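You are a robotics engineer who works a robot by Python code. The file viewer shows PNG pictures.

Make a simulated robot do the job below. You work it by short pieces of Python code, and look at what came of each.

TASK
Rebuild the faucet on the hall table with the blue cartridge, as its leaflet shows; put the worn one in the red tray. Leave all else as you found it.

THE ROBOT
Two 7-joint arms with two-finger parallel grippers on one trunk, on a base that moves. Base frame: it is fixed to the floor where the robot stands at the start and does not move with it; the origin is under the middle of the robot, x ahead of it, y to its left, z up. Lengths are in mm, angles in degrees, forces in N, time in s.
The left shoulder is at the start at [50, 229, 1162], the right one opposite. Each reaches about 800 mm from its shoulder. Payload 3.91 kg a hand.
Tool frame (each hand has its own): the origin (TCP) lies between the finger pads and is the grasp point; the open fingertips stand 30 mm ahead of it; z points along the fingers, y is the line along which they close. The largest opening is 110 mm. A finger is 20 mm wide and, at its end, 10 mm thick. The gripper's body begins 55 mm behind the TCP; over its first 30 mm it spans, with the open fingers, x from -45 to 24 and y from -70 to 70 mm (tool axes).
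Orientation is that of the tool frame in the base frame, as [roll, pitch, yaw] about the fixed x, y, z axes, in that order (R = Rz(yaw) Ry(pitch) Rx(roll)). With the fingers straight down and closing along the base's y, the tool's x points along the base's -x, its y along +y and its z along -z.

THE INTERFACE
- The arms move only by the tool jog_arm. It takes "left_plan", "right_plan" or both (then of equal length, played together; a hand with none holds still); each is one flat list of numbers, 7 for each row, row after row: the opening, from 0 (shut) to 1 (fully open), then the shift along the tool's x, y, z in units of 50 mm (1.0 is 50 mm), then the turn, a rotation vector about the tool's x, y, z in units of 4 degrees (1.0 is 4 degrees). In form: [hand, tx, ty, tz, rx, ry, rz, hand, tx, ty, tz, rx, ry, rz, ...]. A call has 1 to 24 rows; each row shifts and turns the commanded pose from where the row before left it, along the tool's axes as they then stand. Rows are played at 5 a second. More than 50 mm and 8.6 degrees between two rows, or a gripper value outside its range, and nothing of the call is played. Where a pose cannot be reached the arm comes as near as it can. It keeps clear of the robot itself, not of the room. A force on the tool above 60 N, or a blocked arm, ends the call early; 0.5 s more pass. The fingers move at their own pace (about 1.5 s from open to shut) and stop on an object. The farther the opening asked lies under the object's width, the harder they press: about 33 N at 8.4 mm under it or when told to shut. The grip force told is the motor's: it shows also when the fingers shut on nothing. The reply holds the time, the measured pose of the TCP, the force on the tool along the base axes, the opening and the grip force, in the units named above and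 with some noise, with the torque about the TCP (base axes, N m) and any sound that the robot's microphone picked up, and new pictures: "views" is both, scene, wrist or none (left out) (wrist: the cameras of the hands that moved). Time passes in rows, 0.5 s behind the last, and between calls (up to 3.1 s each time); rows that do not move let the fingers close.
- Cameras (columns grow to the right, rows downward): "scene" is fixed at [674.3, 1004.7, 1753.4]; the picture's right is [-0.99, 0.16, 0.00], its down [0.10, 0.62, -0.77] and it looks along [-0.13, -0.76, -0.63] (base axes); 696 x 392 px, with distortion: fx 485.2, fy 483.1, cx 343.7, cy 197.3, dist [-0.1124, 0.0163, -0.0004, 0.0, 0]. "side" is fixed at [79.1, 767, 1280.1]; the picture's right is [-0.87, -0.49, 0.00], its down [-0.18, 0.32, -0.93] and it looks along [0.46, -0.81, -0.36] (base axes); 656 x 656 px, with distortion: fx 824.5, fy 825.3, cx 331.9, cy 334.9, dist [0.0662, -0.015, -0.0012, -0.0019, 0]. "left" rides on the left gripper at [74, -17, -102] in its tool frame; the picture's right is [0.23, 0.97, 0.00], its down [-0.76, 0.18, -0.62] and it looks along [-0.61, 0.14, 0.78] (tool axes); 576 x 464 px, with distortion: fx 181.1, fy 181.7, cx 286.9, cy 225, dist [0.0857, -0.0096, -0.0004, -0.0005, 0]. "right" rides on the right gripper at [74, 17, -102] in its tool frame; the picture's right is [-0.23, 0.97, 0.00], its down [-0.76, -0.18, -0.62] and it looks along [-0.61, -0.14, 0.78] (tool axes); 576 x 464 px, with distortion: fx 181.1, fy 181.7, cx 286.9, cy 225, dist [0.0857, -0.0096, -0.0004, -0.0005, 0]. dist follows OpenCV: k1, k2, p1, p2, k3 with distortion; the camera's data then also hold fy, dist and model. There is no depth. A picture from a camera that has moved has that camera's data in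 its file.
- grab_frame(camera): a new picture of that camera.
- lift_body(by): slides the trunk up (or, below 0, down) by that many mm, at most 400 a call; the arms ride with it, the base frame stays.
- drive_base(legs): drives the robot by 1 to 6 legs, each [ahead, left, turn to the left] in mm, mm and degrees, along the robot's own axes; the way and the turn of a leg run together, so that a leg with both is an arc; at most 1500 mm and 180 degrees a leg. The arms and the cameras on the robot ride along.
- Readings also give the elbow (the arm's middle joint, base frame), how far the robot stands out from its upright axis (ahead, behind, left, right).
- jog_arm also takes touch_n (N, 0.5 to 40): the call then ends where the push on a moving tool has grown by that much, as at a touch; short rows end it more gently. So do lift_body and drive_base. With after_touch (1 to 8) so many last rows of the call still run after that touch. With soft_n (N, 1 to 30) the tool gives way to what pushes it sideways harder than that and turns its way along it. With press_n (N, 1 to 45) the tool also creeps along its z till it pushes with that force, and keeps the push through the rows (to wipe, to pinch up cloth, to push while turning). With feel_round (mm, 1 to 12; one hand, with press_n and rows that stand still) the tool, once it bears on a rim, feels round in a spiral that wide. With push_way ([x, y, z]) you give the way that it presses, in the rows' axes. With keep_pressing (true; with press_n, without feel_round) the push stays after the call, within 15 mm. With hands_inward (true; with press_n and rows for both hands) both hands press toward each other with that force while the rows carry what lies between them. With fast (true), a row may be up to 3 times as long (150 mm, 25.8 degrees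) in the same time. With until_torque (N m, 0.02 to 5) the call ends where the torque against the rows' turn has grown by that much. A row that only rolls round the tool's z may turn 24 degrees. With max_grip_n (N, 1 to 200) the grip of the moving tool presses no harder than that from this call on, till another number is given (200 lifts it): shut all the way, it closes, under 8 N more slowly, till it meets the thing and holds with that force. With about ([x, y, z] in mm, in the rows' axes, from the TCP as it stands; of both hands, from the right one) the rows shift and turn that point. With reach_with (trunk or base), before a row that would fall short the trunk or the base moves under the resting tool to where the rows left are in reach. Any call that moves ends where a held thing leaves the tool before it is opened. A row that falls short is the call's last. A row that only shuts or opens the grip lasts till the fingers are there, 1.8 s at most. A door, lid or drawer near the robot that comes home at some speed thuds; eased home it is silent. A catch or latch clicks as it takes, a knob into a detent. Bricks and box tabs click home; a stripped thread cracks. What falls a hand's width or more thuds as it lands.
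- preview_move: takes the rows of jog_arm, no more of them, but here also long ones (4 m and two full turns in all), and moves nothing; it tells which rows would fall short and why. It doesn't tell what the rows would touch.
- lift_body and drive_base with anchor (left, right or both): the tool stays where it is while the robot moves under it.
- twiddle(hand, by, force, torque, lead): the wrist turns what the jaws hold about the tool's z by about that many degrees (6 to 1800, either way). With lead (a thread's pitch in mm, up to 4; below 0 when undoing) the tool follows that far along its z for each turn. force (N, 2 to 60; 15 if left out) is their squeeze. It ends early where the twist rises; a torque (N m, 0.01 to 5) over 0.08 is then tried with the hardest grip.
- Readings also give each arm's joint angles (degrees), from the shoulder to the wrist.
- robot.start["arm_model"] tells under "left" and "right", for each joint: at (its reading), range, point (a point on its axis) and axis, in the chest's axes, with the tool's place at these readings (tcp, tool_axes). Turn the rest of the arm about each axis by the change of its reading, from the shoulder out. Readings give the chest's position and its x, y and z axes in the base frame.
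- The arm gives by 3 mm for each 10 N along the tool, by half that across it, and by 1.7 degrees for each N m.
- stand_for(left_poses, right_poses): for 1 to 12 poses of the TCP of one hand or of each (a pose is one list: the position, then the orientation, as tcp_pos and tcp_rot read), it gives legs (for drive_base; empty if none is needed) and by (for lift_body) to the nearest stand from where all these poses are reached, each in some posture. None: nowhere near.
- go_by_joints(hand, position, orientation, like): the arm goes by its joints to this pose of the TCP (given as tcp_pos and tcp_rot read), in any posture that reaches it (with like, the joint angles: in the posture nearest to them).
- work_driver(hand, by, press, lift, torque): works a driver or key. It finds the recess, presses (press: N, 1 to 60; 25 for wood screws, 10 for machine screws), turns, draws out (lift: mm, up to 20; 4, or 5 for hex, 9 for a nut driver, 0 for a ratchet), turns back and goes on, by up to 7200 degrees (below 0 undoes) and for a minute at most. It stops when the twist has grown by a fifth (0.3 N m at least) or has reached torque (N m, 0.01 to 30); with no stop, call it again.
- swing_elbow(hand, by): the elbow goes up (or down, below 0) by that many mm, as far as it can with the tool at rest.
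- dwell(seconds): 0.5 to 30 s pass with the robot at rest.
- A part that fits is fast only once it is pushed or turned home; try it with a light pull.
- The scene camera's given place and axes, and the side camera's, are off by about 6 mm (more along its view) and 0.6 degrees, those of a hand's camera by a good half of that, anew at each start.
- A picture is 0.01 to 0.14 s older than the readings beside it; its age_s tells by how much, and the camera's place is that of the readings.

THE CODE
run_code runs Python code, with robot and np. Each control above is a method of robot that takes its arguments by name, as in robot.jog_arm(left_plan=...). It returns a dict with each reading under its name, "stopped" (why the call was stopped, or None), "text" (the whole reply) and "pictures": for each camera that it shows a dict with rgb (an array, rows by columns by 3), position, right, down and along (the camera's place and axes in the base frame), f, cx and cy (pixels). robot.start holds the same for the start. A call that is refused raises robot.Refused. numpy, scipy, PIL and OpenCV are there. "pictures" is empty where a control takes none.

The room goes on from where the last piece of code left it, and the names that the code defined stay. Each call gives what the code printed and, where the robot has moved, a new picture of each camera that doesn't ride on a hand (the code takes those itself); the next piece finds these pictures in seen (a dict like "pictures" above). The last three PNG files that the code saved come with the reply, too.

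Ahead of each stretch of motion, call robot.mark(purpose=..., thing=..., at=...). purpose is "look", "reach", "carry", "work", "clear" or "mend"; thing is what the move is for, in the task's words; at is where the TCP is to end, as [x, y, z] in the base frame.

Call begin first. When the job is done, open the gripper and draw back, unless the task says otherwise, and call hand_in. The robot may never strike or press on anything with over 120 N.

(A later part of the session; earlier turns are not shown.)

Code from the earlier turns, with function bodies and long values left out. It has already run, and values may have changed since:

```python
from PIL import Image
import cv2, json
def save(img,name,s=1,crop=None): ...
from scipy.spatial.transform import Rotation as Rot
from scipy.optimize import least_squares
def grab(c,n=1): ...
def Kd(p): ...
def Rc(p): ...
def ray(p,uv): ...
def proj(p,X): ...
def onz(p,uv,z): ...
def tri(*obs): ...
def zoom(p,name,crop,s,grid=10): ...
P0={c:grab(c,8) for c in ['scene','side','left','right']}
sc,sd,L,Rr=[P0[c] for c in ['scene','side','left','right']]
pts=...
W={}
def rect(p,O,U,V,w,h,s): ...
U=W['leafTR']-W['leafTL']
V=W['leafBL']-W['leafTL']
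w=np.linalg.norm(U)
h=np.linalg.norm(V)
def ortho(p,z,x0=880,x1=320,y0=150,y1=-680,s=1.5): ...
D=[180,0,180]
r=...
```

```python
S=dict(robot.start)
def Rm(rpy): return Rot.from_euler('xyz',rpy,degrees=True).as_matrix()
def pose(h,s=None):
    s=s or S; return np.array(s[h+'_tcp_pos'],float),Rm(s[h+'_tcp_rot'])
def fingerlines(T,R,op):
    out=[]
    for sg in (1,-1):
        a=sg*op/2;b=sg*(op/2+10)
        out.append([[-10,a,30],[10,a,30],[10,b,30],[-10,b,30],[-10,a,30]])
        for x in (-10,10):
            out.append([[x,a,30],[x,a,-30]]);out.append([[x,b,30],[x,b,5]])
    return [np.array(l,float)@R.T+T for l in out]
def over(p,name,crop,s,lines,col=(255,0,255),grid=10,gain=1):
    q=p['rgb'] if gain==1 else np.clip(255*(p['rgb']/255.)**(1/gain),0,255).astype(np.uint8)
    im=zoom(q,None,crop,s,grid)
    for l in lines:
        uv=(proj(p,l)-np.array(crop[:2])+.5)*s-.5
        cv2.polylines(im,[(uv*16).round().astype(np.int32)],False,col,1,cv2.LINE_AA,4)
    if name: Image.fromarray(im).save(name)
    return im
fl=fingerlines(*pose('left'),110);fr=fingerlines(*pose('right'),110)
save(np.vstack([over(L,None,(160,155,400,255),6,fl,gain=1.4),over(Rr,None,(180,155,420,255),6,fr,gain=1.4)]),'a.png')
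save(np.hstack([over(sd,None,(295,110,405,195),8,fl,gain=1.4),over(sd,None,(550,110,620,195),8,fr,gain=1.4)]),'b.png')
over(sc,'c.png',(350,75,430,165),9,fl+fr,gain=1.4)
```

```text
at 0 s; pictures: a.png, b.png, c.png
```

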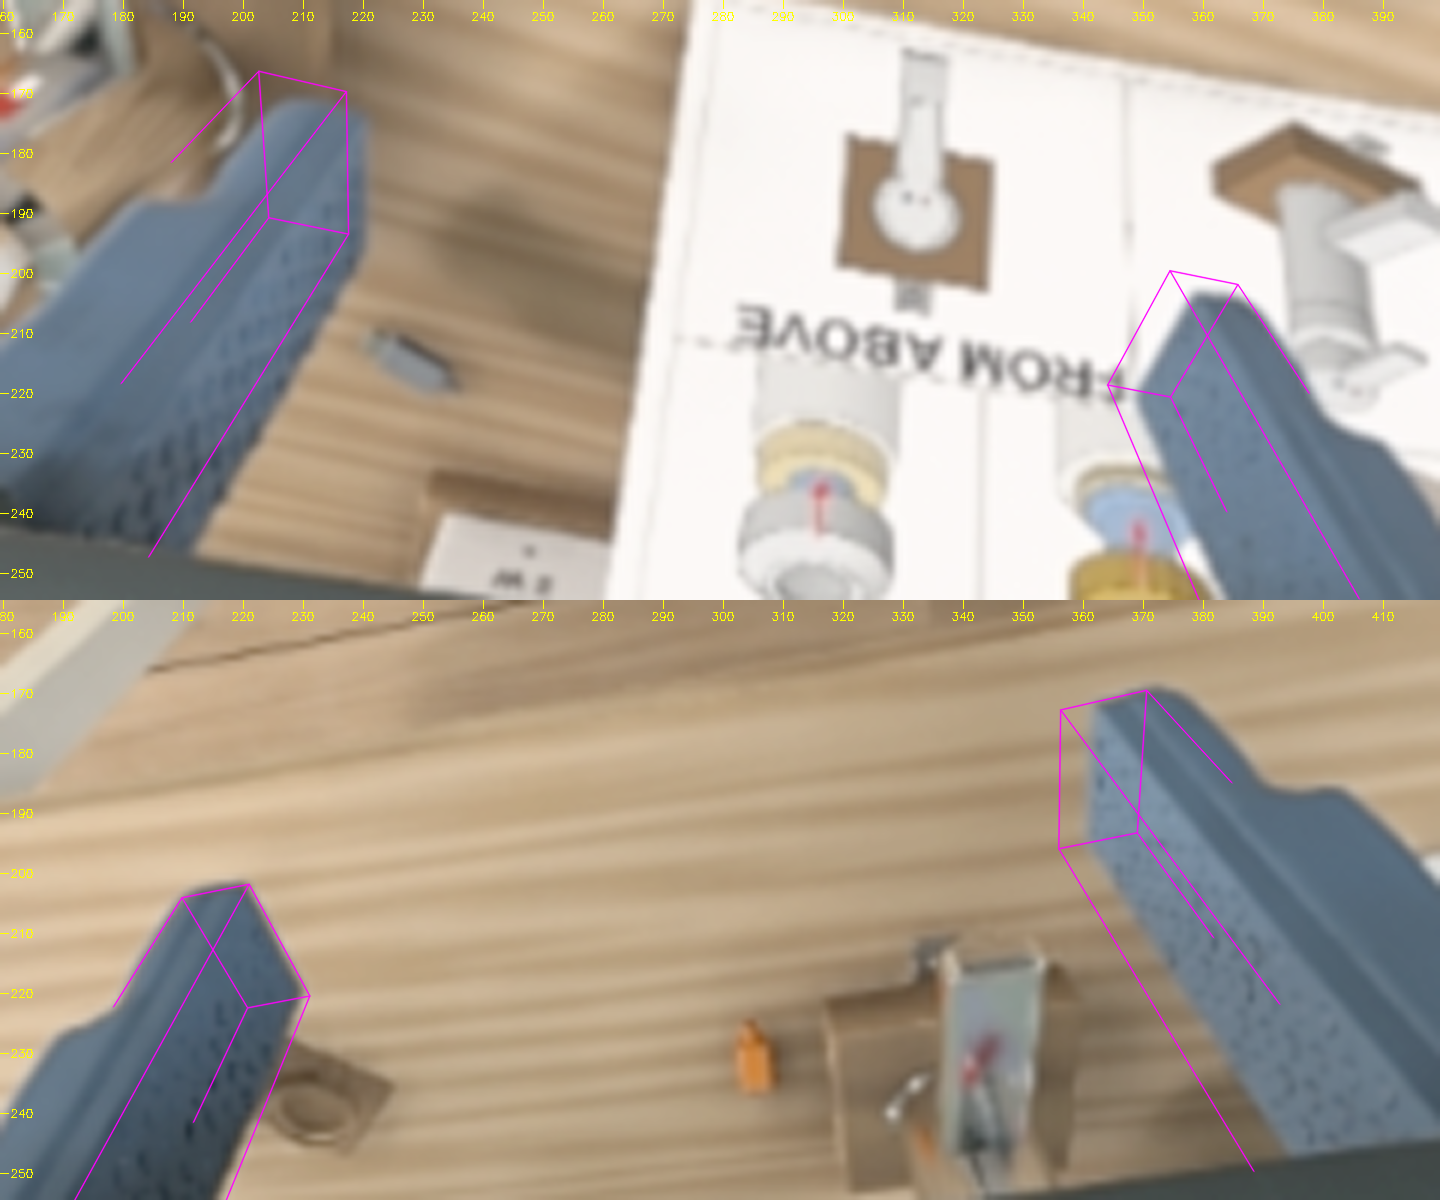

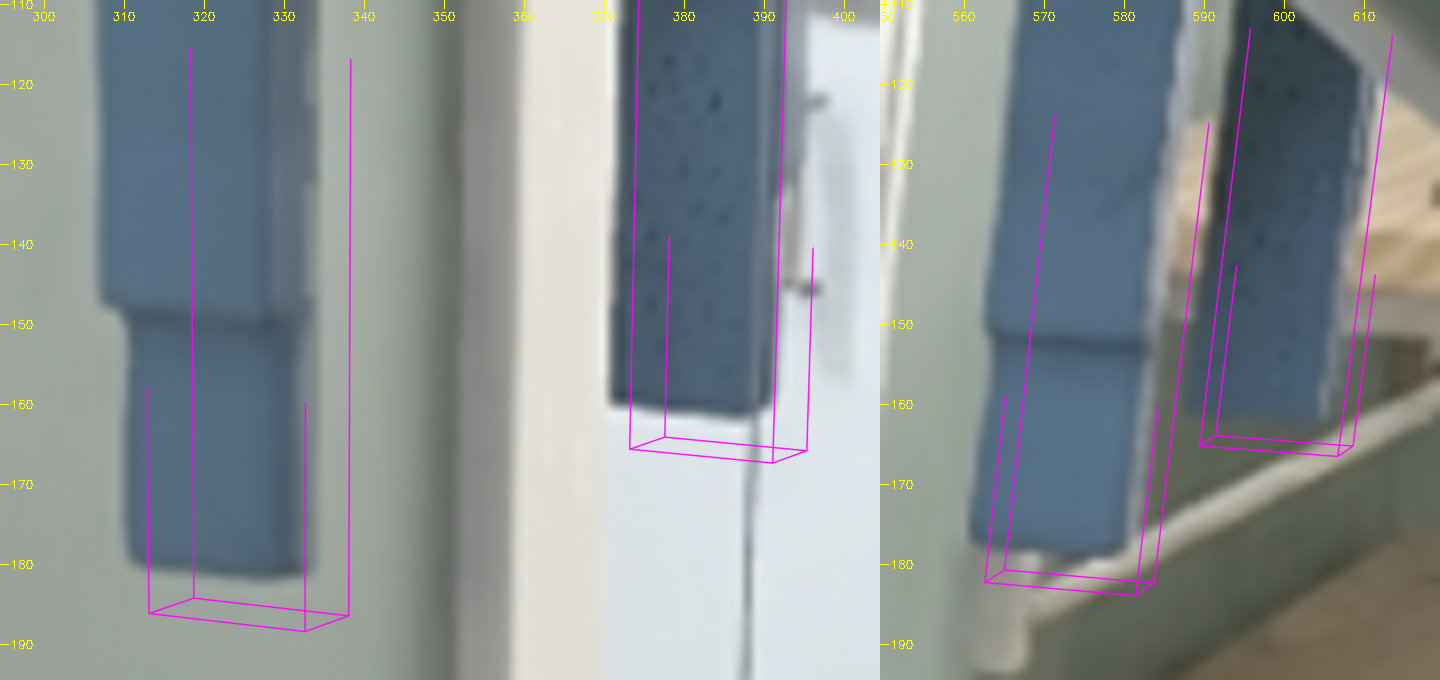

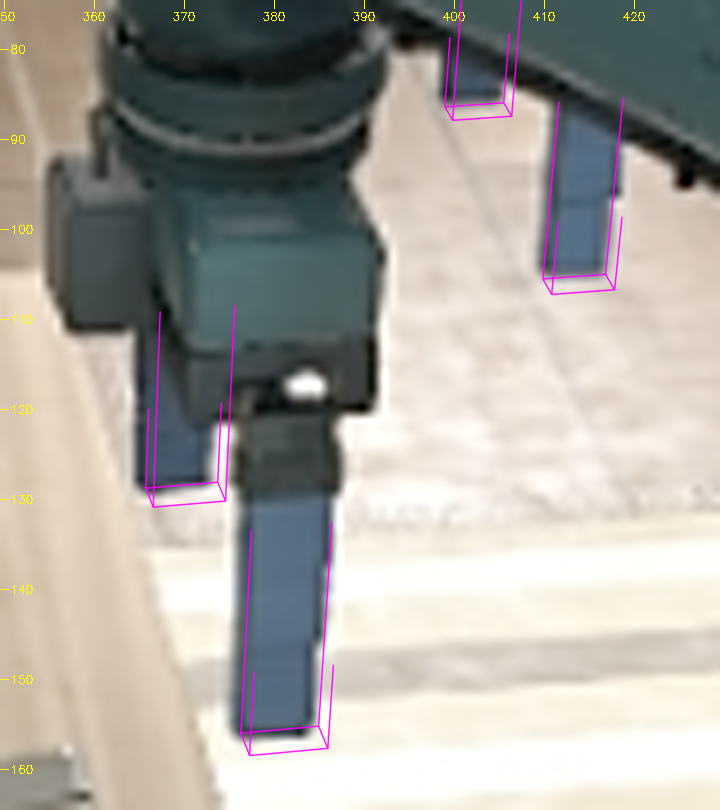

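```python
CAMT={'left':(np.array([74,-17,-102.]),),'right':(np.array([74,17,-102.]),)}
# camera axes in the tool frame
def orthon(M):
    u,_,v=np.linalg.svd(M);return u@v
def lookaxes(pos):
    al=np.array([0,0,-4.4])-pos; al/=np.linalg.norm(al)
    return al
RCT={h:orthon(Rc(P0[h])@np.array(robot.start['arm_model'][h]['tool_axes']).T) for h in ('left','right')}
np.set_printoptions(precision=4);print(RCT);np.set_printoptions(precision=2)
def toolof(p,h):
    R=orthon(Rc(p).T@RCT[h]); return p['position']-R@CAMT[h][0],R
for c in P0: P0[c]['cam']=c
print(toolof(L,'left')[0],toolof(Rr,'right')[0])
print([robot.grab_frame(camera='right')['pictures']['right']['position'] for i in range(3)])
CAL={c:np.zeros(6) for c in P0}
def cal(p,C=None):
    d=(C or CAL)[p['cam']];q=dict(p);R=orthon(Rc(p))
    q['position']=p['position']+R.T@d[:3]
    R2=Rot.from_rotvec(np.radians(d[3:])).as_matrix()@R
    q['right'],q['down'],q['along']=R2;return q
KN=[] # pic, uv, X, sigma
def tp(h,v,s=None):
    T,R=pose(h,s);return T+R@np.array(v,float)
def tpc(p,v):
    T,R=toolof(p,p['cam']);return T+R@np.array(v,float)
for v,uv in [((10,-55,30),(221,174.3)),((-10,-55,30),(220.7,196.5)),((10,55,30),(358.3,203.2)),((-10,55,30),(349.2,221))]: KN.append((L,uv,tpc(L,v),.6))
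for v,uv in [((10,-55,30),(220.5,201.7)),((-10,-55,30),(230,220.3)),((10,55,30),(362,172)),((-10,55,30),(361,195))]: KN.append((Rr,uv,tpc(Rr,v),.6))
LN=[(L,(192,246.5),tpc(L,(-10,-55,30)),tpc(L,(-10,-55,-30)),.6),(L,(363.5,254),tpc(L,(-10,55,30)),tpc(L,(-10,55,-30)),.6),
    (Rr,(215,254),tpc(Rr,(-10,-55,30)),tpc(Rr,(-10,-55,-30)),.6),(Rr,(395,246),tpc(Rr,(-10,55,30)),tpc(Rr,(-10,55,-30)),.6)]
for h,v,uv in [('left',(-10,-55,30),(370.7,160.2)),('left',(10,-55,30),(388.6,161.8)),('left',(-10,65,30),(310,180.3)),('right',(-10,65,30),(560.4,178)),('right',(-10,-55,30),(587,161)),('right',(10,-55,30),(604,162.7))]: KN.append((sd,uv,tpc(P0[h],v),.8))
for h,v,uv in [('left',(0,65,30),(379.8,156.5)),('left',(0,-55,30),(369,128.9)),('right',(0,65,30),(413.1,105.4)),('right',(0,-55,30),(402,85.8))]: KN.append((sc,uv,tpc(P0[h],v),.5))
PT={k:list(v) for k,v in pts.items() if k not in('tablecorner','block')}
PT['screw'].append((Rr,(335,214.3)));PT['platec1'].append((Rr,(245.3,235.5)));PT['platec2'].append((Rr,(237.5,247)))
PT['orange']=[(L,(139.5,127.5)),(Rr,(304.7,224.7)),(sd,(397,329))]
def BA(verbose=True):
    global CAL,W
    names=list(PT);cams=list(CAL)
    x0=np.concatenate([CAL[c] for c in cams]+[tri(*[(cal(p),uv) for p,uv in PT[n]])[0] for n in names])
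    def res(x,det=False):
        C={c:x[6*i:6*i+6] for i,c in enumerate(cams)};r=[];cache={}
        def cp(p):
            if id(p) not in cache: cache[id(p)]=cal(p,C)
            return cache[id(p)]
        for c in cams:
            sg=np.array([4,4,7,.4,.4,.4]) if c in('scene','side') else np.array([2.2,2.2,3.5,.22,.22,.22])
            r.append(C[c]/sg)
        for p,uv,X,sg in KN:
            e=proj(cp(p),X)[0]-uv;r.append(e/sg)
            if det and np.abs(e).max()>1: print('known',p['cam'],uv,e)
        for p,uv,A,B,sg in LN:
            a,b=proj(cp(p),[A,B]);t=(b-a)/np.linalg.norm(b-a);e=np.array([t[0]*(uv[1]-a[1])-t[1]*(uv[0]-a[0])]);r.append(e/sg)
            if det and abs(e[0])>1: print('line',p['cam'],e)
        for i,n in enumerate(names):
            X=x[24+3*i:27+3*i];es=[]
            for p,uv in PT[n]:
                e=proj(cp(p),X)[0]-uv;r.append(e/.7);es.append(np.linalg.norm(e))
            if det: print(n,X,np.array(es))
        return np.concatenate(r)
    o=least_squares(res,x0,loss='soft_l1',f_scale=1.5)
    CAL={c:o.x[6*i:6*i+6] for i,c in enumerate(cams)}
    for i,n in enumerate(names): W[n]=o.x[24+3*i:27+3*i]
    if verbose: res(o.x,True);print(CAL)
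BA()
def circ(c,r,z,n=48):
    t=np.linspace(0,2*np.pi,n+1);return np.c_[c[0]+r*np.cos(t),c[1]+r*np.sin(t),np.full(n+1,z)]
X,e=tri((cal(sd),(340.3,215.3)),(cal(L),(139.5,206)),(cal(sc),(315.3,138.2)));print(X,e)
ls=[circ(X,21,X[2]),circ(X,21,X[2]-26),circ(X,26,X[2]-34),circ(X,26,897)]
save(np.hstack([over(cal(sd),None,(300,200,410,345),7,ls),over(cal(L),None,(100,100,210,245),7,ls)]),'a.png')
```

```text
{'left': array([[ 0.2284,  0.9736, -0.0007],
       [-0.7612,  0.1781, -0.6236],
       [-0.6069,  0.143 ,  0.7818]]), 'right': array([[-0.2279,  0.9737,  0.0004],
       [-0.762 , -0.1781, -0.6226],
       [-0.6062, -0.1422,  0.7825]])}
[ 445.99   67.17 1163.37] [ 288.55 -200.06 1136.31]
[array([ 214.5, -183.2, 1238.3]), array([ 214.5, -183.2, 1238.3]), array([ 214.5, -183.2, 1238.3])]
known left (221, 174.3) [ 0.01 -1.04]
known right (362, 172) [-0.01 -1.14]
line right [1.26]
leafTR [ 645.94   56.96 1121.91] [0.06 0.13]
leafBR [495.15  51.29 858.9 ] [0.29 0.53]
leafBL [479.33 472.88 860.95] [0.15 0.41 0.3 ]
leafTL [ 630.24  479.99 1118.78] [0.07 0.07]
reddot [ 554.72 -118.89 1035.62] [0.24 0.23 0.08]
bluedot [ 554.02 -130.64 1035.82] [0.17 0.18]
levertip [ 479.28 -119.96 1041.85] [0.15 0.28 0.71]
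screw [ 501.57 -125.67  858.7 ] [0.44 0.25 0.69 0.51]
stemtop [ 478.46 -448.66  932.88] [0.03 0.08]
greenplug [ 750.38 -332.74  861.32] [0.34 0.8  0.24]
greenend [431.4   90.83 860.41] [0.77 0.91 0.63 0.18]
redmark [ 537.81 -125.69  973.05] [0.25 0.29]
platec1 [ 519.76 -373.91  856.78] [0.55 0.62 0.32]
platec2 [ 557.01 -412.05  857.37] [0.03 0.28 0.48]
orange [ 516.05 -206.62  862.35] [0.21 0.76 0.34]
{'scene': array([-0.56,  2.02, -0.85,  0.09, -0.19, -0.18]), 'side': array([-1.52, -0.89, -4.58,  0.54, -0.35,  0.41]), 'left': array([-2.85, -1.9 ,  1.97, -0.25,  0.29, -0.12]), 'right': array([-1.95, -1.73,  5.22,  0.05, -0.12,  0.21])}
[ 563.97 -125.05 1033.75] [0.51 0.54 0.17]
at 0 s; pictures: a.png
```

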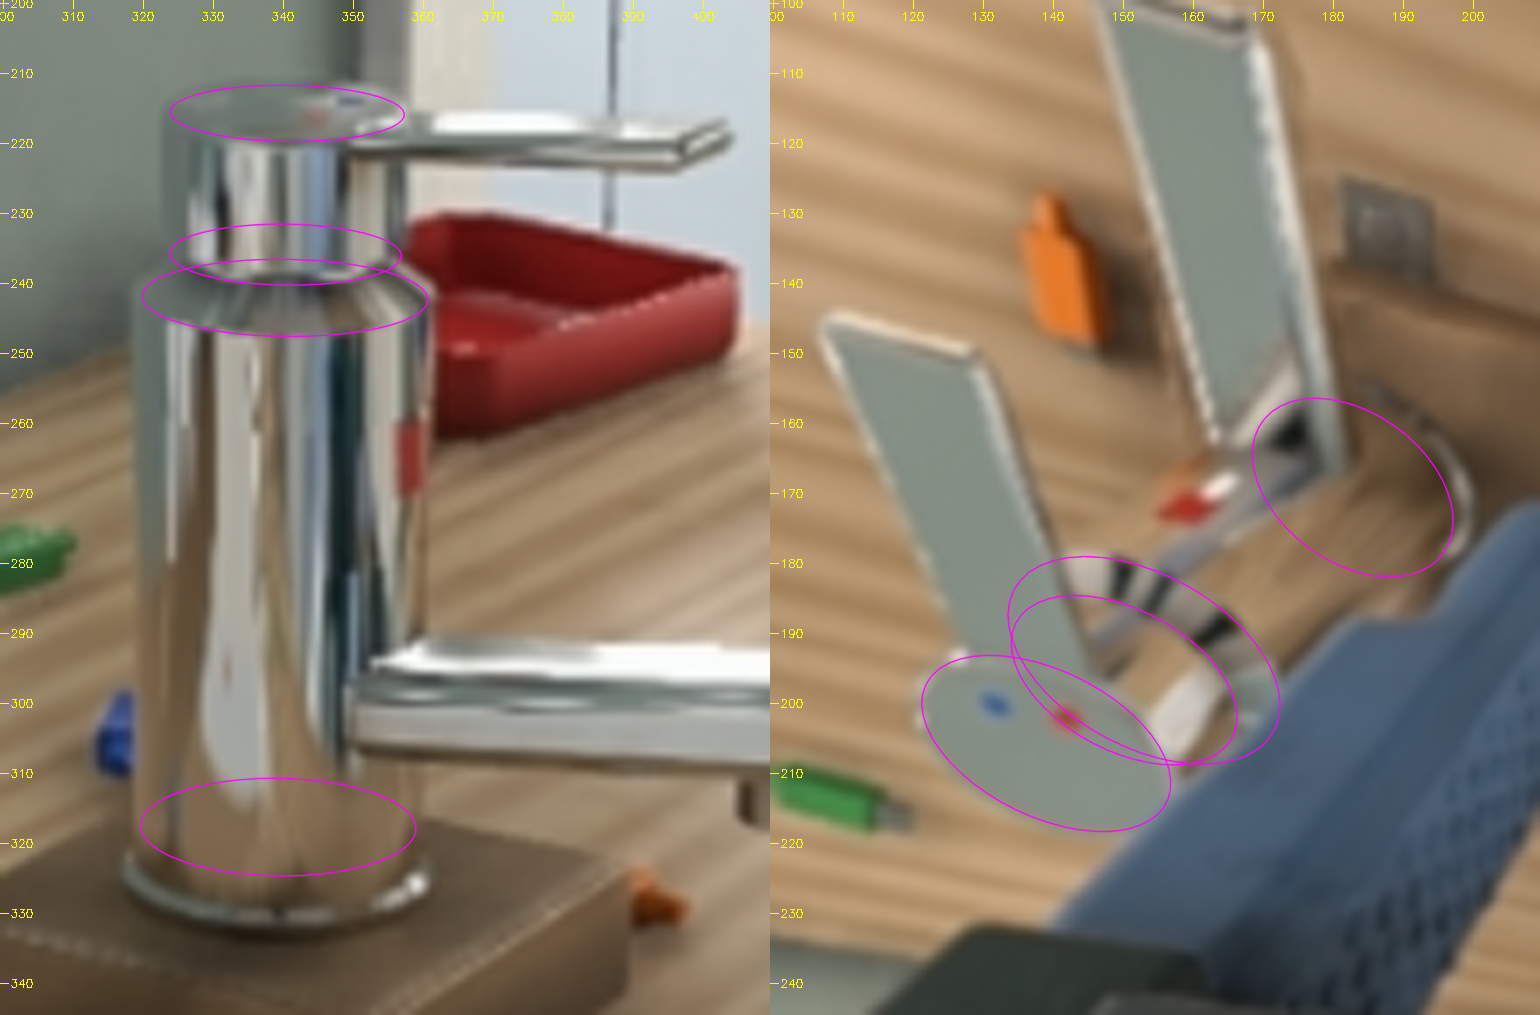

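```python
def upd(r):
    global S
    S.update({k:v for k,v in r.items() if k!='pictures'});return r
robot.mark(purpose='reach',thing='faucet lever',at=[575,-125,1164])
r=upd(robot.drive_base(legs=[[130,-192,0]]));print(r['text'])
def G(c,n=4):
    p=grab(c,n);p['cam']=c;return p
P1={c:G(c) for c in CAL}
save(P1['left'],'a.png',2);save(P1['right'],'b.png',2)
```

```text
time: 2.4
left_tcp_pos: [571.2, -121.7, 1164.4]
left_tcp_rot: [180.0, 0.1, -179.8]
left_wrist_force: [-0.6, 0.1, 0.3]
left_ft_torque: [0.02, -0.01, 0.02]
left_opening: 110.0
left_grasp_force: 0.0
left_joint angles: [129.4, 20.6, -108.7, 87.3, -53.5, 89.5, -119.5]
left_elbow: [412.0, 129.1, 1346.0]
right_tcp_pos: [417.1, -387.9, 1135.6]
right_tcp_rot: [179.9, 0.0, -179.9]
right_wrist_force: [-0.3, -0.5, -0.1]
right_ft_torque: [0.0, -0.04, -0.03]
right_opening: 109.9
right_grasp_force: 0.0
right_joint angles: [-13.4, 134.3, 41.8, 130.4, -43.6, 77.2, -123.0]
right_elbow: [247.1, -631.7, 1377.5]
trunk travel left (down, up): [-382.0, 121.0]
robot x, y, heading: [129.2, -188.9, -0.0]
stands out: [492.0, 295.0, 389.0, 512.0]
chest position: [126.1, -189.8, 1160.8]
chest axes: [[1.0, 0.0015, 0.0002], [-0.0015, 1.0, -0.0003], [-0.0002, 0.0003, 1.0]]
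at 2 s; pictures: scene, side, a.png, b.png
```

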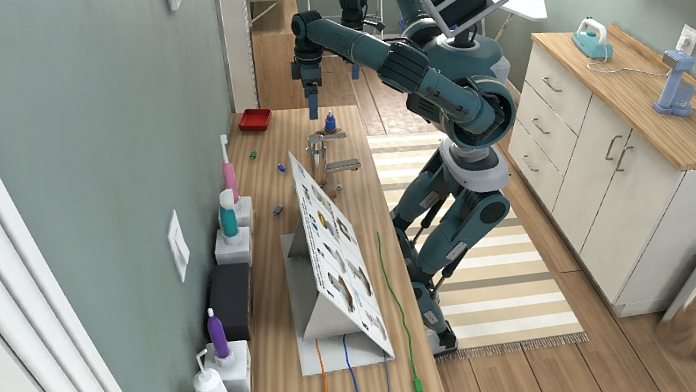

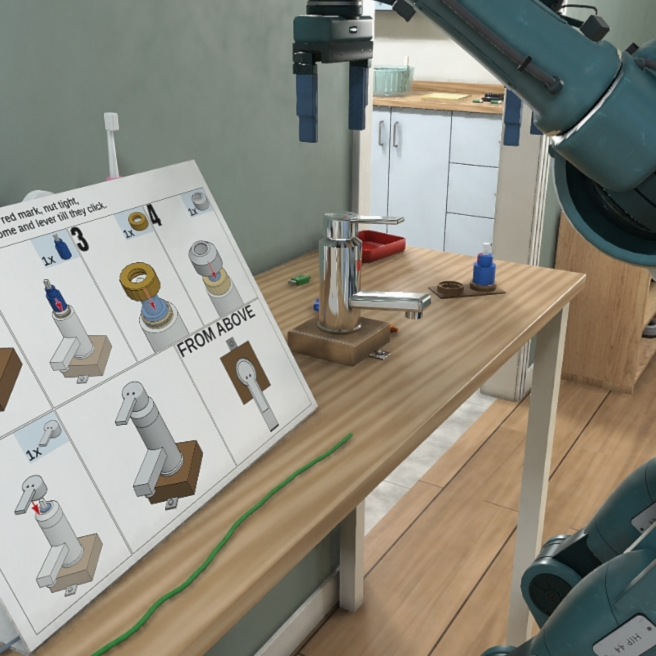

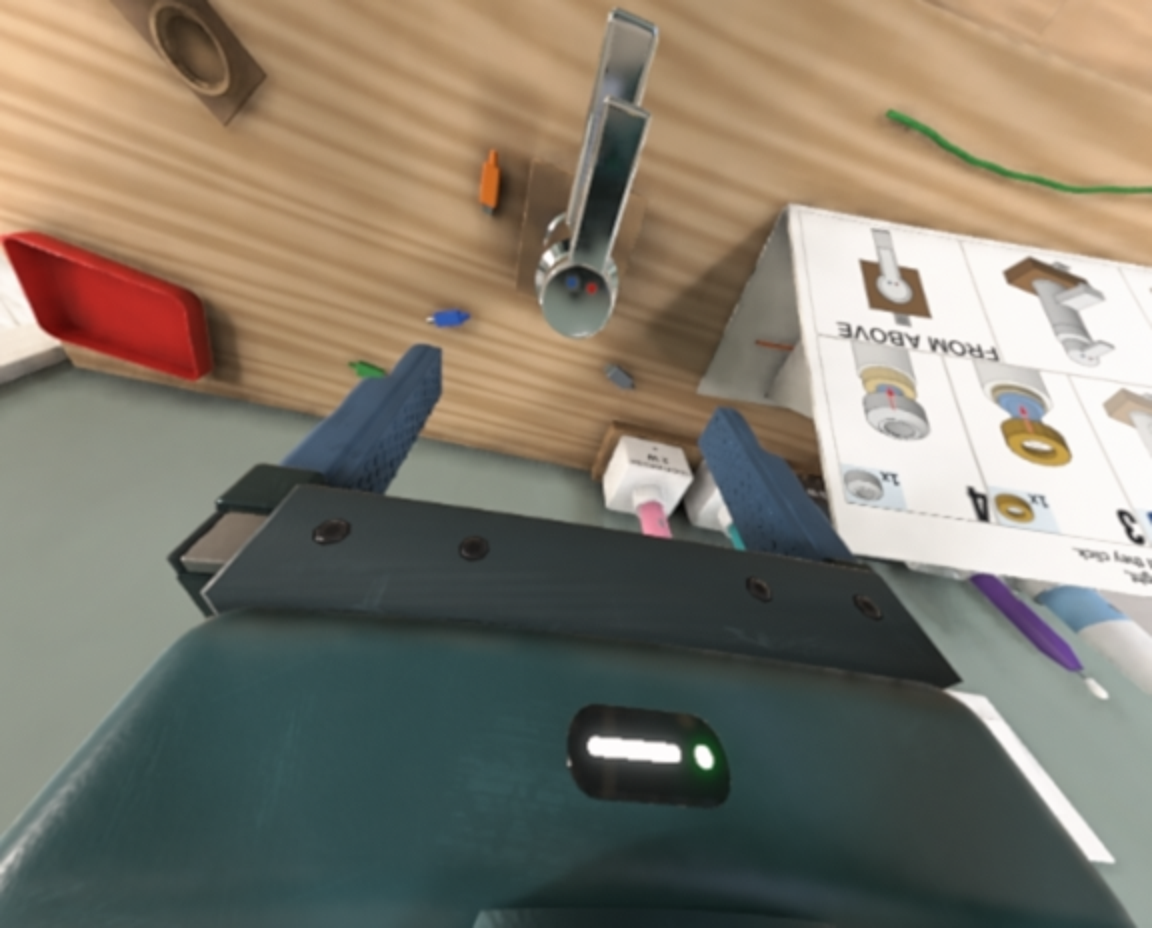

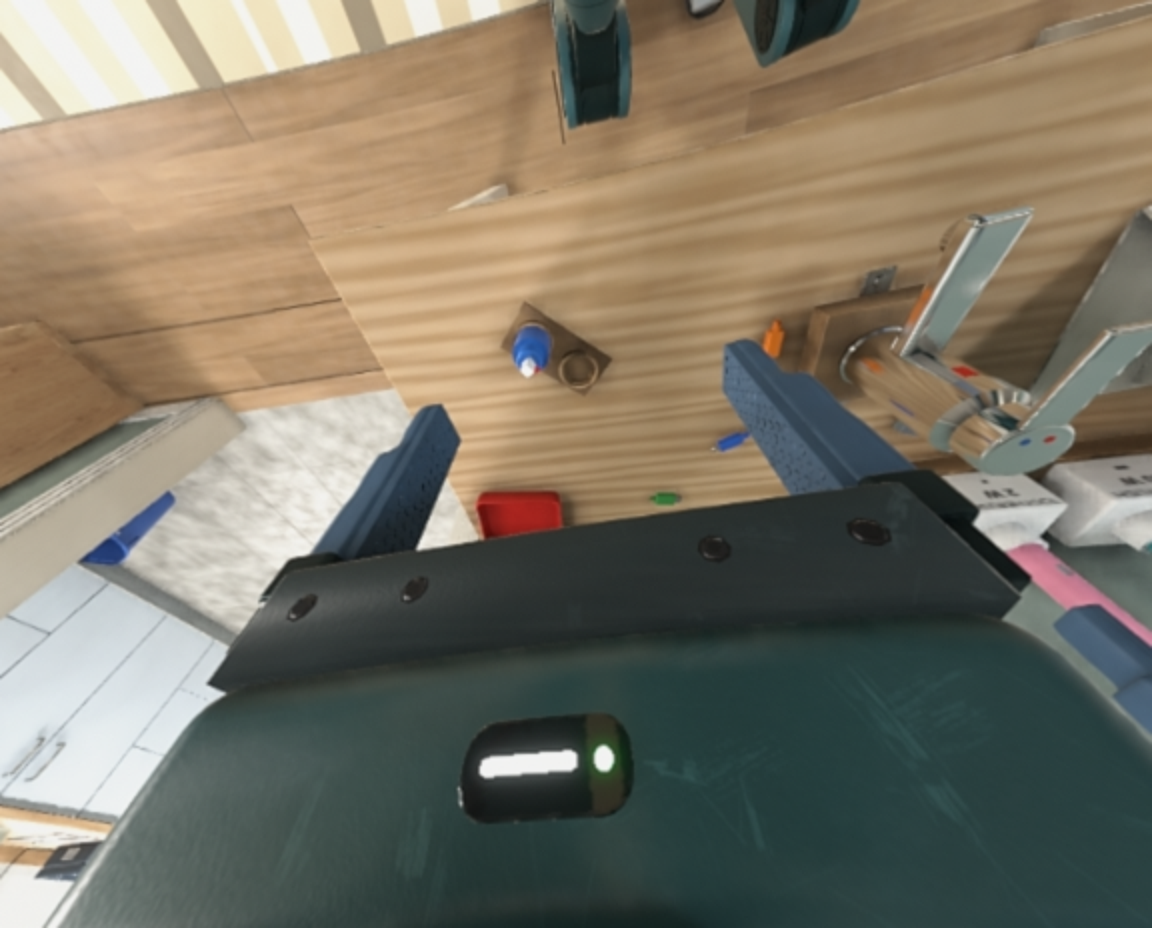

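```python
L1,R1=P1['left'],P1['right']
def marks(p,names,s=10,hw=12):
    out=[]
    for n in names:
        uv=proj(cal(p),W[n])[0];x,y=np.round(uv).astype(int)
        if x<hw or y<hw or x>p['rgb'].shape[1]-hw or y>p['rgb'].shape[0]-hw: out.append(np.zeros((2*hw*s,2*hw*s,3),np.uint8));continue
        im=zoom(p,None,(x-hw,y-hw,x+hw,y+hw),s,5)
        c=((uv-[x-hw,y-hw]+.5)*s).astype(int);cv2.drawMarker(im,tuple(int(v) for v in c),(255,0,255),0,9,1);cv2.putText(im,n,(60,2*hw*s-6),0,.5,(255,255,255),1)
        out.append(im);print(p['cam'],n,uv)
    return np.hstack(out)
save(np.vstack([marks(L1,['reddot','platec1','platec2','orange','greenend','leafBR']),marks(R1,['reddot','platec1','platec2','orange','screw','stemtop']),marks(R1,['redmark','greenplug','bluedot','orange','screw','stemtop'])]),'a.png')
fl=fingerlines(*pose('left'),110);fr=fingerlines(*pose('right'),110)
save(np.hstack([over(cal(P1['side']),None,(285,80,380,155),8,fl,gain=1.4),over(cal(P1['side']),None,(490,80,560,155),8,fr,gain=1.4)]),'b.png')
save(np.hstack([ortho(cal(L1),1037,600,440,-85,-165,6),ortho(cal(L1),945,600,440,-85,-165,6),ortho(cal(R1),925,560,400,-410,-490,6)]),'c.png')
```

```text
left reddot [296.37 143.63]
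left platec1 [132.59  37.52]
left platec2 [112.2   61.95]
left orange [247.21  74.4 ]
left greenend [445.58  54.95]
left leafBR [394.39 100.92]
right reddot [527.13 219.24]
right platec1 [305.3  178.98]
right platec2 [291.78 197.18]
right orange [389.26 159.43]
right screw [438.41 139.32]
right stemtop [263.71 184.86]
right redmark [482.21 185.44]
right greenplug [332.08 249.22]
right bluedot [515.29 220.63]
right orange [389.26 159.43]
right screw [438.41 139.32]
right stemtop [263.71 184.86]
at 2 s; pictures: a.png, b.png, c.png
```

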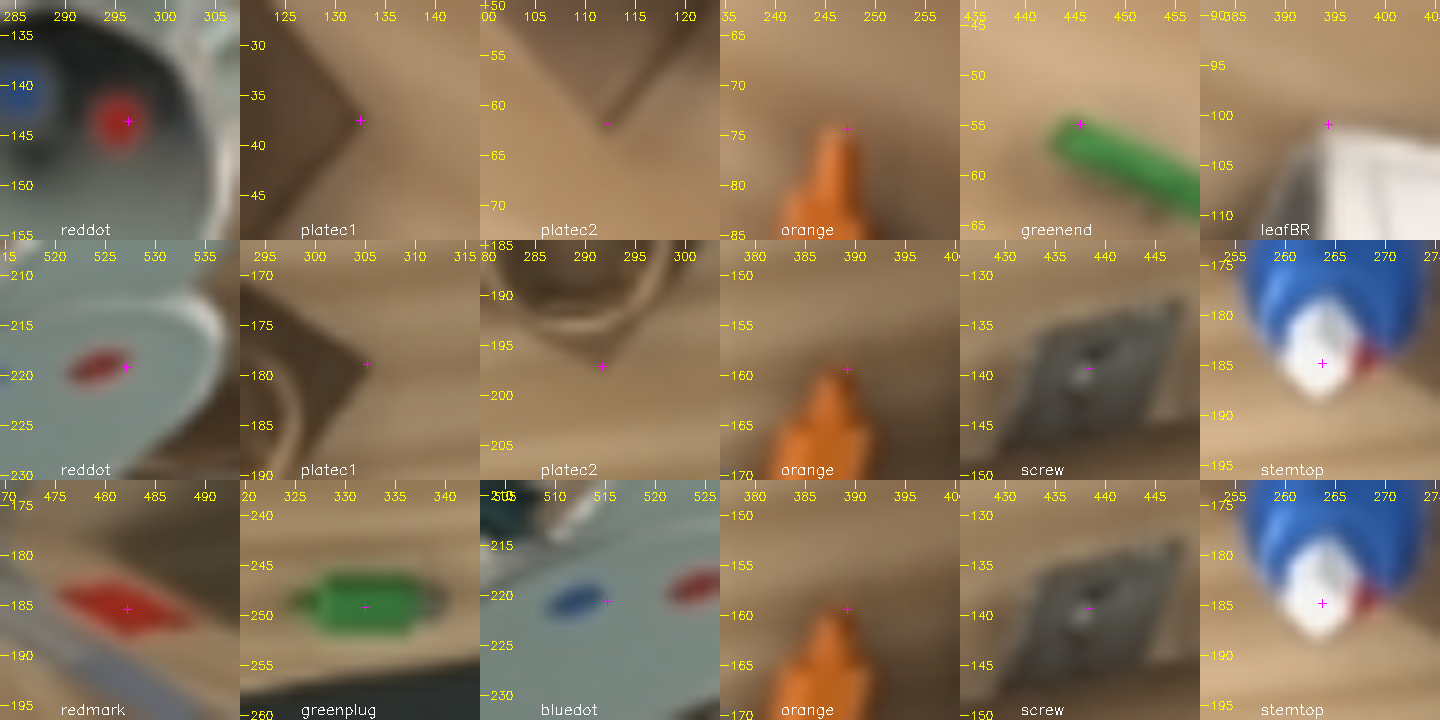

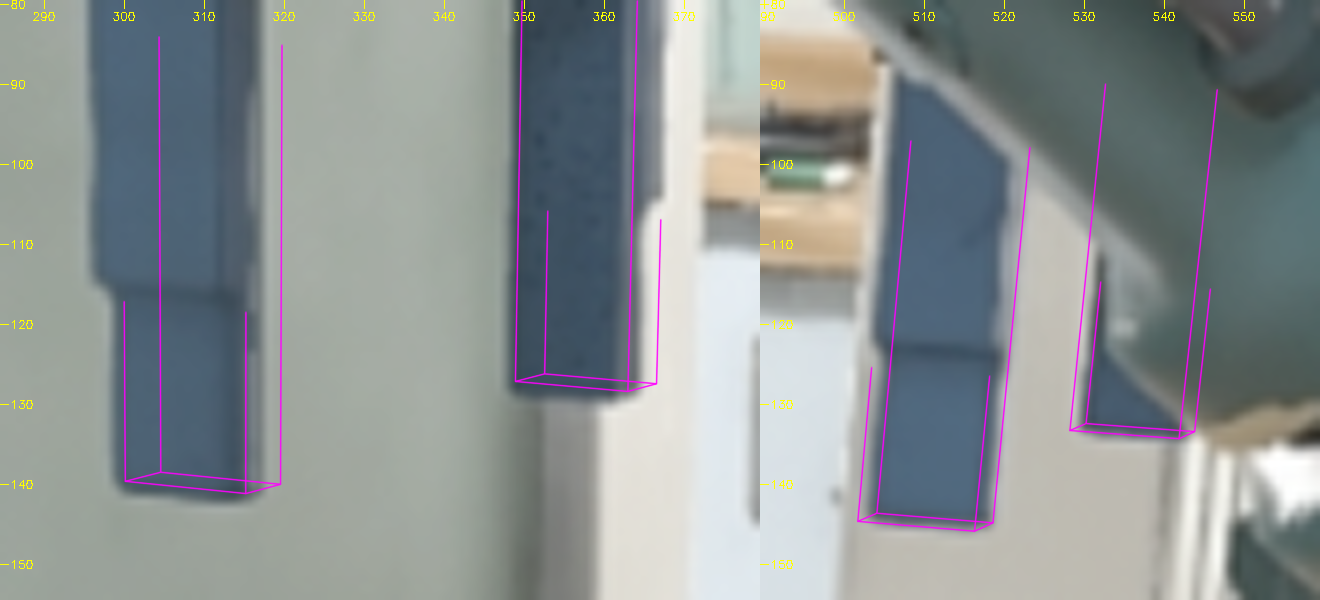

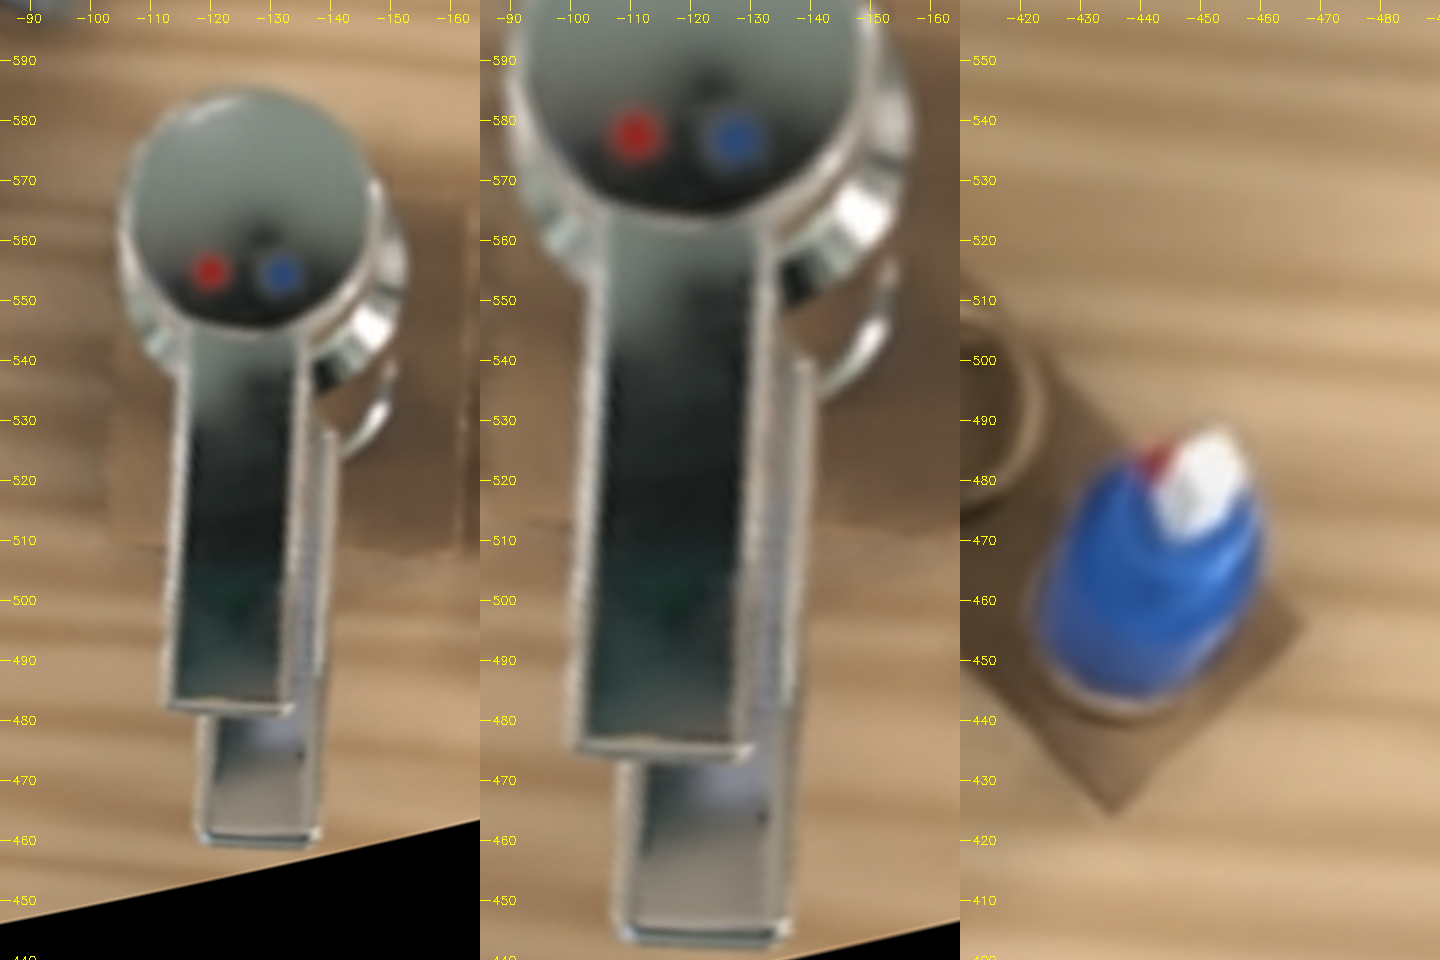

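```python
for n,uv in [('reddot',(295.3,143.8)),('bluedot',(285.5,141)),('platec1',(132.7,37.6)),('platec2',(112.2,62.3)),('orange',(246.2,75)),('greenend',(443.5,56)),('leafBR',(393.7,101.7))]: PT[n].append((L1,uv))
for n,uv in [('reddot',(524.3,219.2)),('bluedot',(512,220.7)),('platec1',(305.5,179.2)),('platec2',(291.8,197.2)),('orange',(388.2,160)),('screw',(438.5,139.6)),('stemtop',(263.3,184.5)),('redmark',(482,185.5)),('greenplug',(332.3,248.7))]: PT[n].append((R1,uv))
for h,v,uv in [('left',(-10,-55,30),(348,128.5)),('left',(10,-55,30),(362,129.7)),('left',(-10,65,30),(298.3,140.7)),('right',(-10,65,30),(502.2,144.8)),('right',(-10,-55,30),(529.3,133.4))]: KN.append((sd,uv,tpc(P1[h],v),.8))
BA()
print(toolof(L1,'left')[0],toolof(R1,'right')[0])
save(np.hstack([ortho(cal(L1),W['reddot'][2],600,470,-85,-165,6),ortho(cal(L),W['reddot'][2],600,470,-85,-165,6),ortho(cal(R1),W['reddot'][2],600,470,-85,-165,6)]),'c.png')

CMD={h:[(pose(h)[0]+toolof(P1[h],h)[0])/2,Rm([180,0,180.1]),110.] for h in('left','right')}
def Dn(yaw): return Rm([180,0,yaw])
def rows_from(h,poses,start=None):
    T,R=(start or CMD[h])[:2];rows=[]
    for T2,R2,op in poses:
        rows+= [float(np.clip(op/110,0,1))]+list(R.T@(np.array(T2)-T)/50)+list(np.degrees(Rot.from_matrix(R.T@R2).as_rotvec())/4)
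        T,R=np.array(T2,float),R2
    return [float(v) for v in rows]
def path(h,wps,step=40,ang=7.5,n=None,blend=0):
    # wps: list of (pos,R or None,opening or None); smooth time law along the polyline
    Ts=[CMD[h][0]];Rs=[CMD[h][1]];Os=[CMD[h][2]]
    for T,R,o in wps:
        Ts.append(np.array(T,float));Rs.append(Rs[-1] if R is None else R);Os.append(Os[-1] if o is None else o)
    rv=[Rot.from_matrix(Rs[i].T@Rs[i+1]).as_rotvec() for i in range(len(wps))]
    ln=np.array([max(np.linalg.norm(Ts[i+1]-Ts[i])/step,np.degrees(np.linalg.norm(rv[i]))/ang,1e-3) for i in range(len(wps))]);cum=np.r_[0,np.cumsum(ln)]
    n=n or int(np.ceil(cum[-1]+1))
    w=np.ones(n)
    if n>2: w[0]=w[-1]=.5
    ss=np.cumsum(w)/w.sum()*cum[-1]
    def at(s):
        i=min(np.searchsorted(cum,s,side='right')-1,len(ln)-1);u=(s-cum[i])/ln[i]
        return Ts[i]+u*(Ts[i+1]-Ts[i]),Rs[i]@Rot.from_rotvec(u*rv[i]).as_matrix(),Os[i]+u*(Os[i+1]-Os[i])
    out=[]
    for s in ss:
        T,R,o=at(s);b=min(blend,s,cum[-1]-s)
        if b>1e-6: T=np.mean([at(s+d)[0] for d in np.linspace(-b,b,9)],0)
        out.append((T,R,o))
    return out
def brief(r,h):
    print('t',r['time'],'stopped:',r['stopped'])
    for l in r['text'].split('\n'):
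        if l.startswith(('left_','right_')):
            if l.startswith(h) and 'elbow' not in l: print('  ',l)
        elif not l.startswith(('time','trunk','robot x','stands','chest')): print('  >>',l)
def play(h,poses,**kw):
    assert len(poses)<=24,len(poses)
    r=upd(robot.jog_arm(**{h+'_plan':rows_from(h,poses)},**kw))
    CMD[h]=[np.array(poses[-1][0],float),poses[-1][1],poses[-1][2]]
    brief(r,h)
    if r['stopped'] or any(k in kw for k in('press_n','soft_n')): sync(h)
    return r
def sync(h):
    T,R=pose(h);CMD[h][0]=T;CMD[h][1]=R
def prev(h,poses): print(robot.preview_move(**{h+'_plan':rows_from(h,poses)})['text'])
def hold(h,op=None,n=1): return [(CMD[h][0],CMD[h][1],CMD[h][2] if op is None else op)]*n
prev('left',[([564.5,-126,1042],Dn(178),70),([564.5,-126,1150],Dn(178),70),([480,170,1240],Dn(178),70)])
prev('right',[([564.5,-126,1136],Dn(178),70),([564.5,-126,1010],Dn(178),70),([564.5,-126,1136],Dn(178),70),([738,-540,930],Dn(178),70),([478,-448,930],Dn(45),70),([564.5,-126,1136],Dn(178),70)])
```

```text
known left (221, 174.3) [ 0.21 -1.09]
known left (349.2, 221) [-1.17  0.43]
known right (362, 172) [-0.07 -1.08]
line right [1.39]
leafTR [ 646.06   57.08 1121.73] [0.05 0.12]
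leafBR [495.33  51.24 858.42] [0.43 0.39 0.26]
leafBL [478.82 473.59 861.07] [0.15 0.48 0.36]
leafTL [ 630.15  480.68 1119.02] [0.09 0.1 ]
reddot [ 555.35 -119.97 1034.54] [0.58 0.21 0.3  0.13 0.27]
bluedot [ 554.98 -131.95 1034.53] [0.63 0.24 0.22 0.3 ]
levertip [ 479.38 -120.31 1041.6 ] [0.15 0.28 0.66]
screw [ 501.5  -125.61  858.6 ] [0.32 0.27 0.74 0.52 0.28]
stemtop [ 478.27 -449.4   932.37] [0.19 0.15 0.23]
greenplug [ 749.95 -332.2   861.09] [0.42 0.76 0.43 0.33]
greenend [431.69  90.53 859.67] [0.93 0.93 0.68 0.37 0.7 ]
redmark [ 537.78 -125.72  972.89] [0.25 0.32 0.05]
platec1 [ 519.56 -373.84  856.83] [0.56 0.6  0.23 0.14 0.32]
platec2 [ 557.07 -412.33  857.1 ] [0.1  0.19 0.41 0.1  0.1 ]
orange [ 516.65 -207.87  861.34] [0.24 0.92 0.31 0.29 0.23]
{'scene': array([-0.58,  2.05, -1.62,  0.1 , -0.19, -0.13]), 'side': array([-1.67, -0.79, -5.25,  0.55, -0.36,  0.43]), 'left': array([-2.99, -1.57,  1.55, -0.32,  0.22, -0.12]), 'right': array([-1.99, -1.66,  4.94,  0.05, -0.11,  0.23])}
[ 573.12 -122.44 1162.67] [ 416.36 -390.22 1135.53]
every row is in reach
right hand would fall short: row 1, 2, 3, 4, 5, 6 (row 1: joint 2 at its end (1 is at the shoulder); short by 174.0 mm and 1.0 degrees; no clear posture reaches the last pose from here; it does with the base 71.0 mm ahead and 71.0 to the left; with reach_with the robot looks for a place from which the rows are in reach)
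at 2 s; pictures: scene, side, c.png
```

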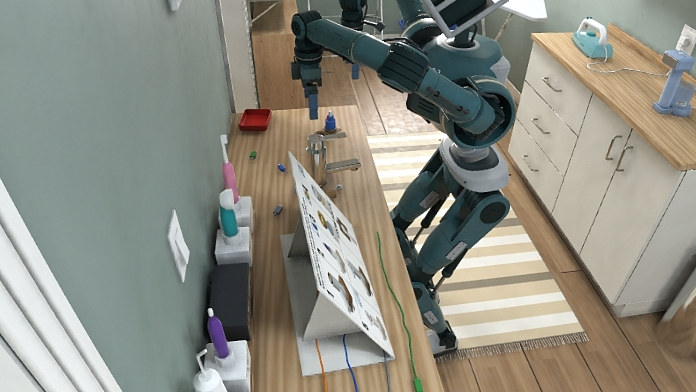

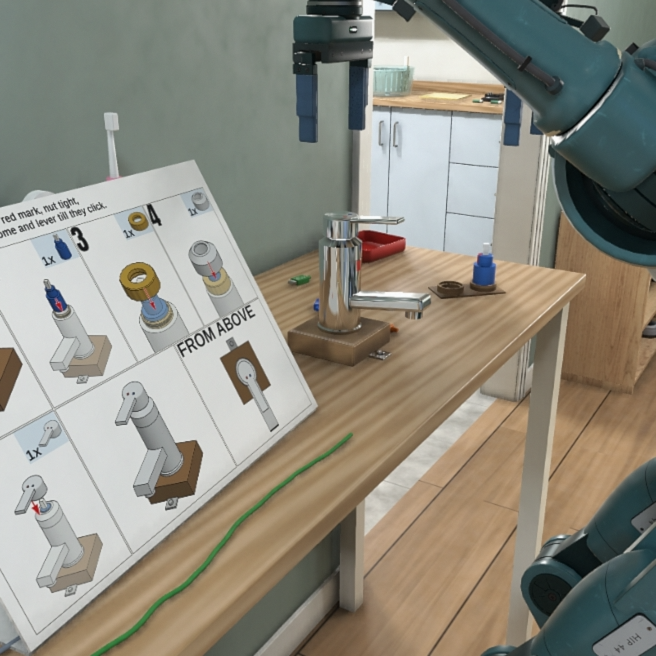

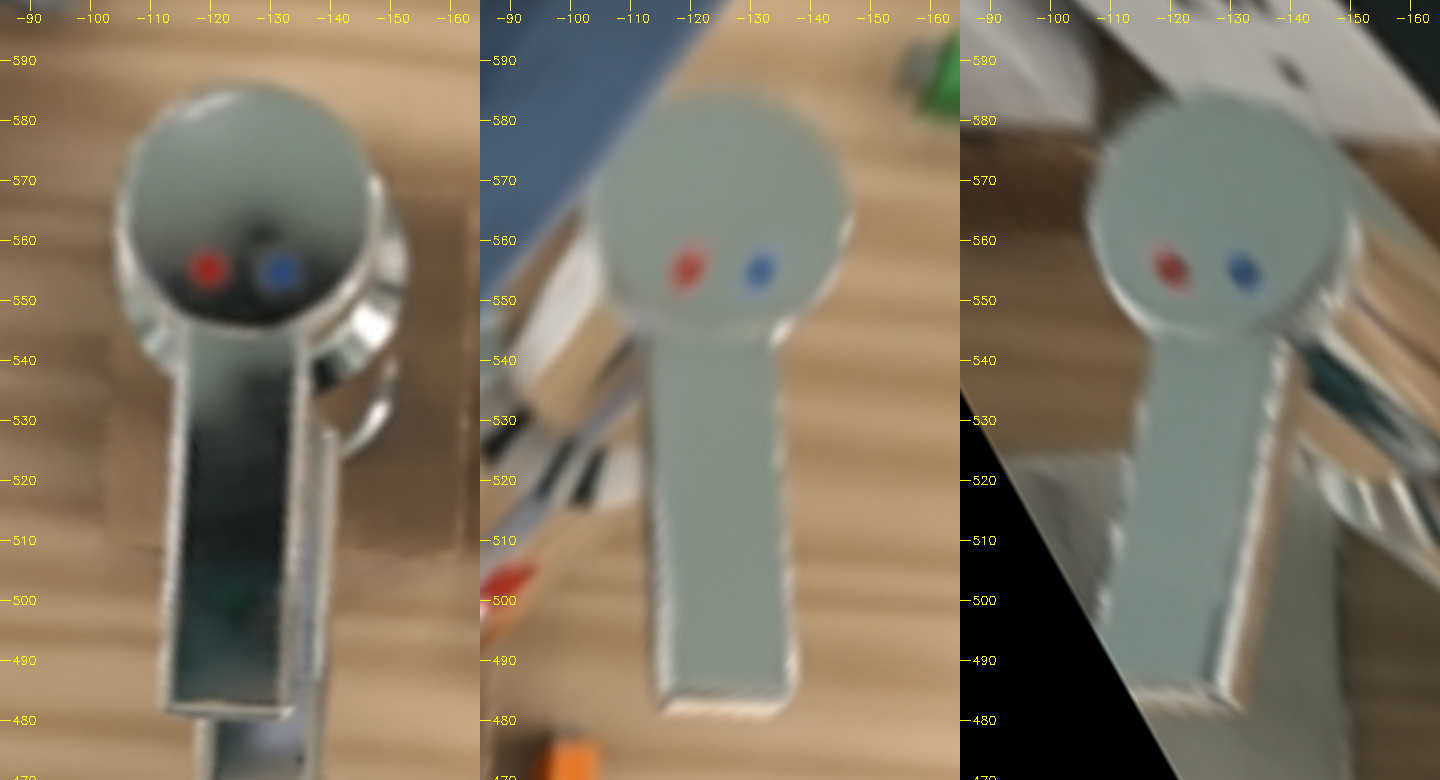

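```python
CMD['left'][0]=np.array([572.4,-122.0,1163.8]);CMD['right'][0]=np.array([416.2,-389.4,1136.0]);CMD['right'][1]=Rm([179.92,0,180.03])
AX=np.array([564.7,-126.3])
def A(z,d=(0,0)): return np.array([AX[0]+d[0],AX[1]+d[1],z])
robot.mark(purpose='reach',thing='faucet lever',at=list(A(1043)))
r=play('left',path('left',[(A(1085),Dn(178),62),(A(1043),None,62)],step=30))
L2=G('left');s2=G('side')
print(toolof(L2,'left')[0])
ls=[circ(AX,21.7,1034)]+fingerlines(*CMD['left'][:2],S['left_opening'])
save(np.hstack([over(cal(s2),None,(300,170,400,290),7,ls),over(cal(L2),None,(225,150,350,270),7,ls)]),'a.png')
```

```text
t 4.1 stopped: None
   left_tcp_pos: [566.0, -126.5, 1042.1]
   left_tcp_rot: [179.9, 0.0, 178.2]
   left_wrist_force: [-0.5, 0.0, 0.2]
   left_ft_torque: [0.01, -0.01, 0.0]
   left_opening: 62.3
   left_grasp_force: 0.1
   left_joint angles: [120.0, 21.6, -114.4, 98.5, -63.5, 75.2, -114.6]
  >> left joints allow a turn about the tool's z of: [60.0, -310.0]
[ 566.4  -127.25 1041.66]
at 4 s; pictures: scene, side, a.png
```

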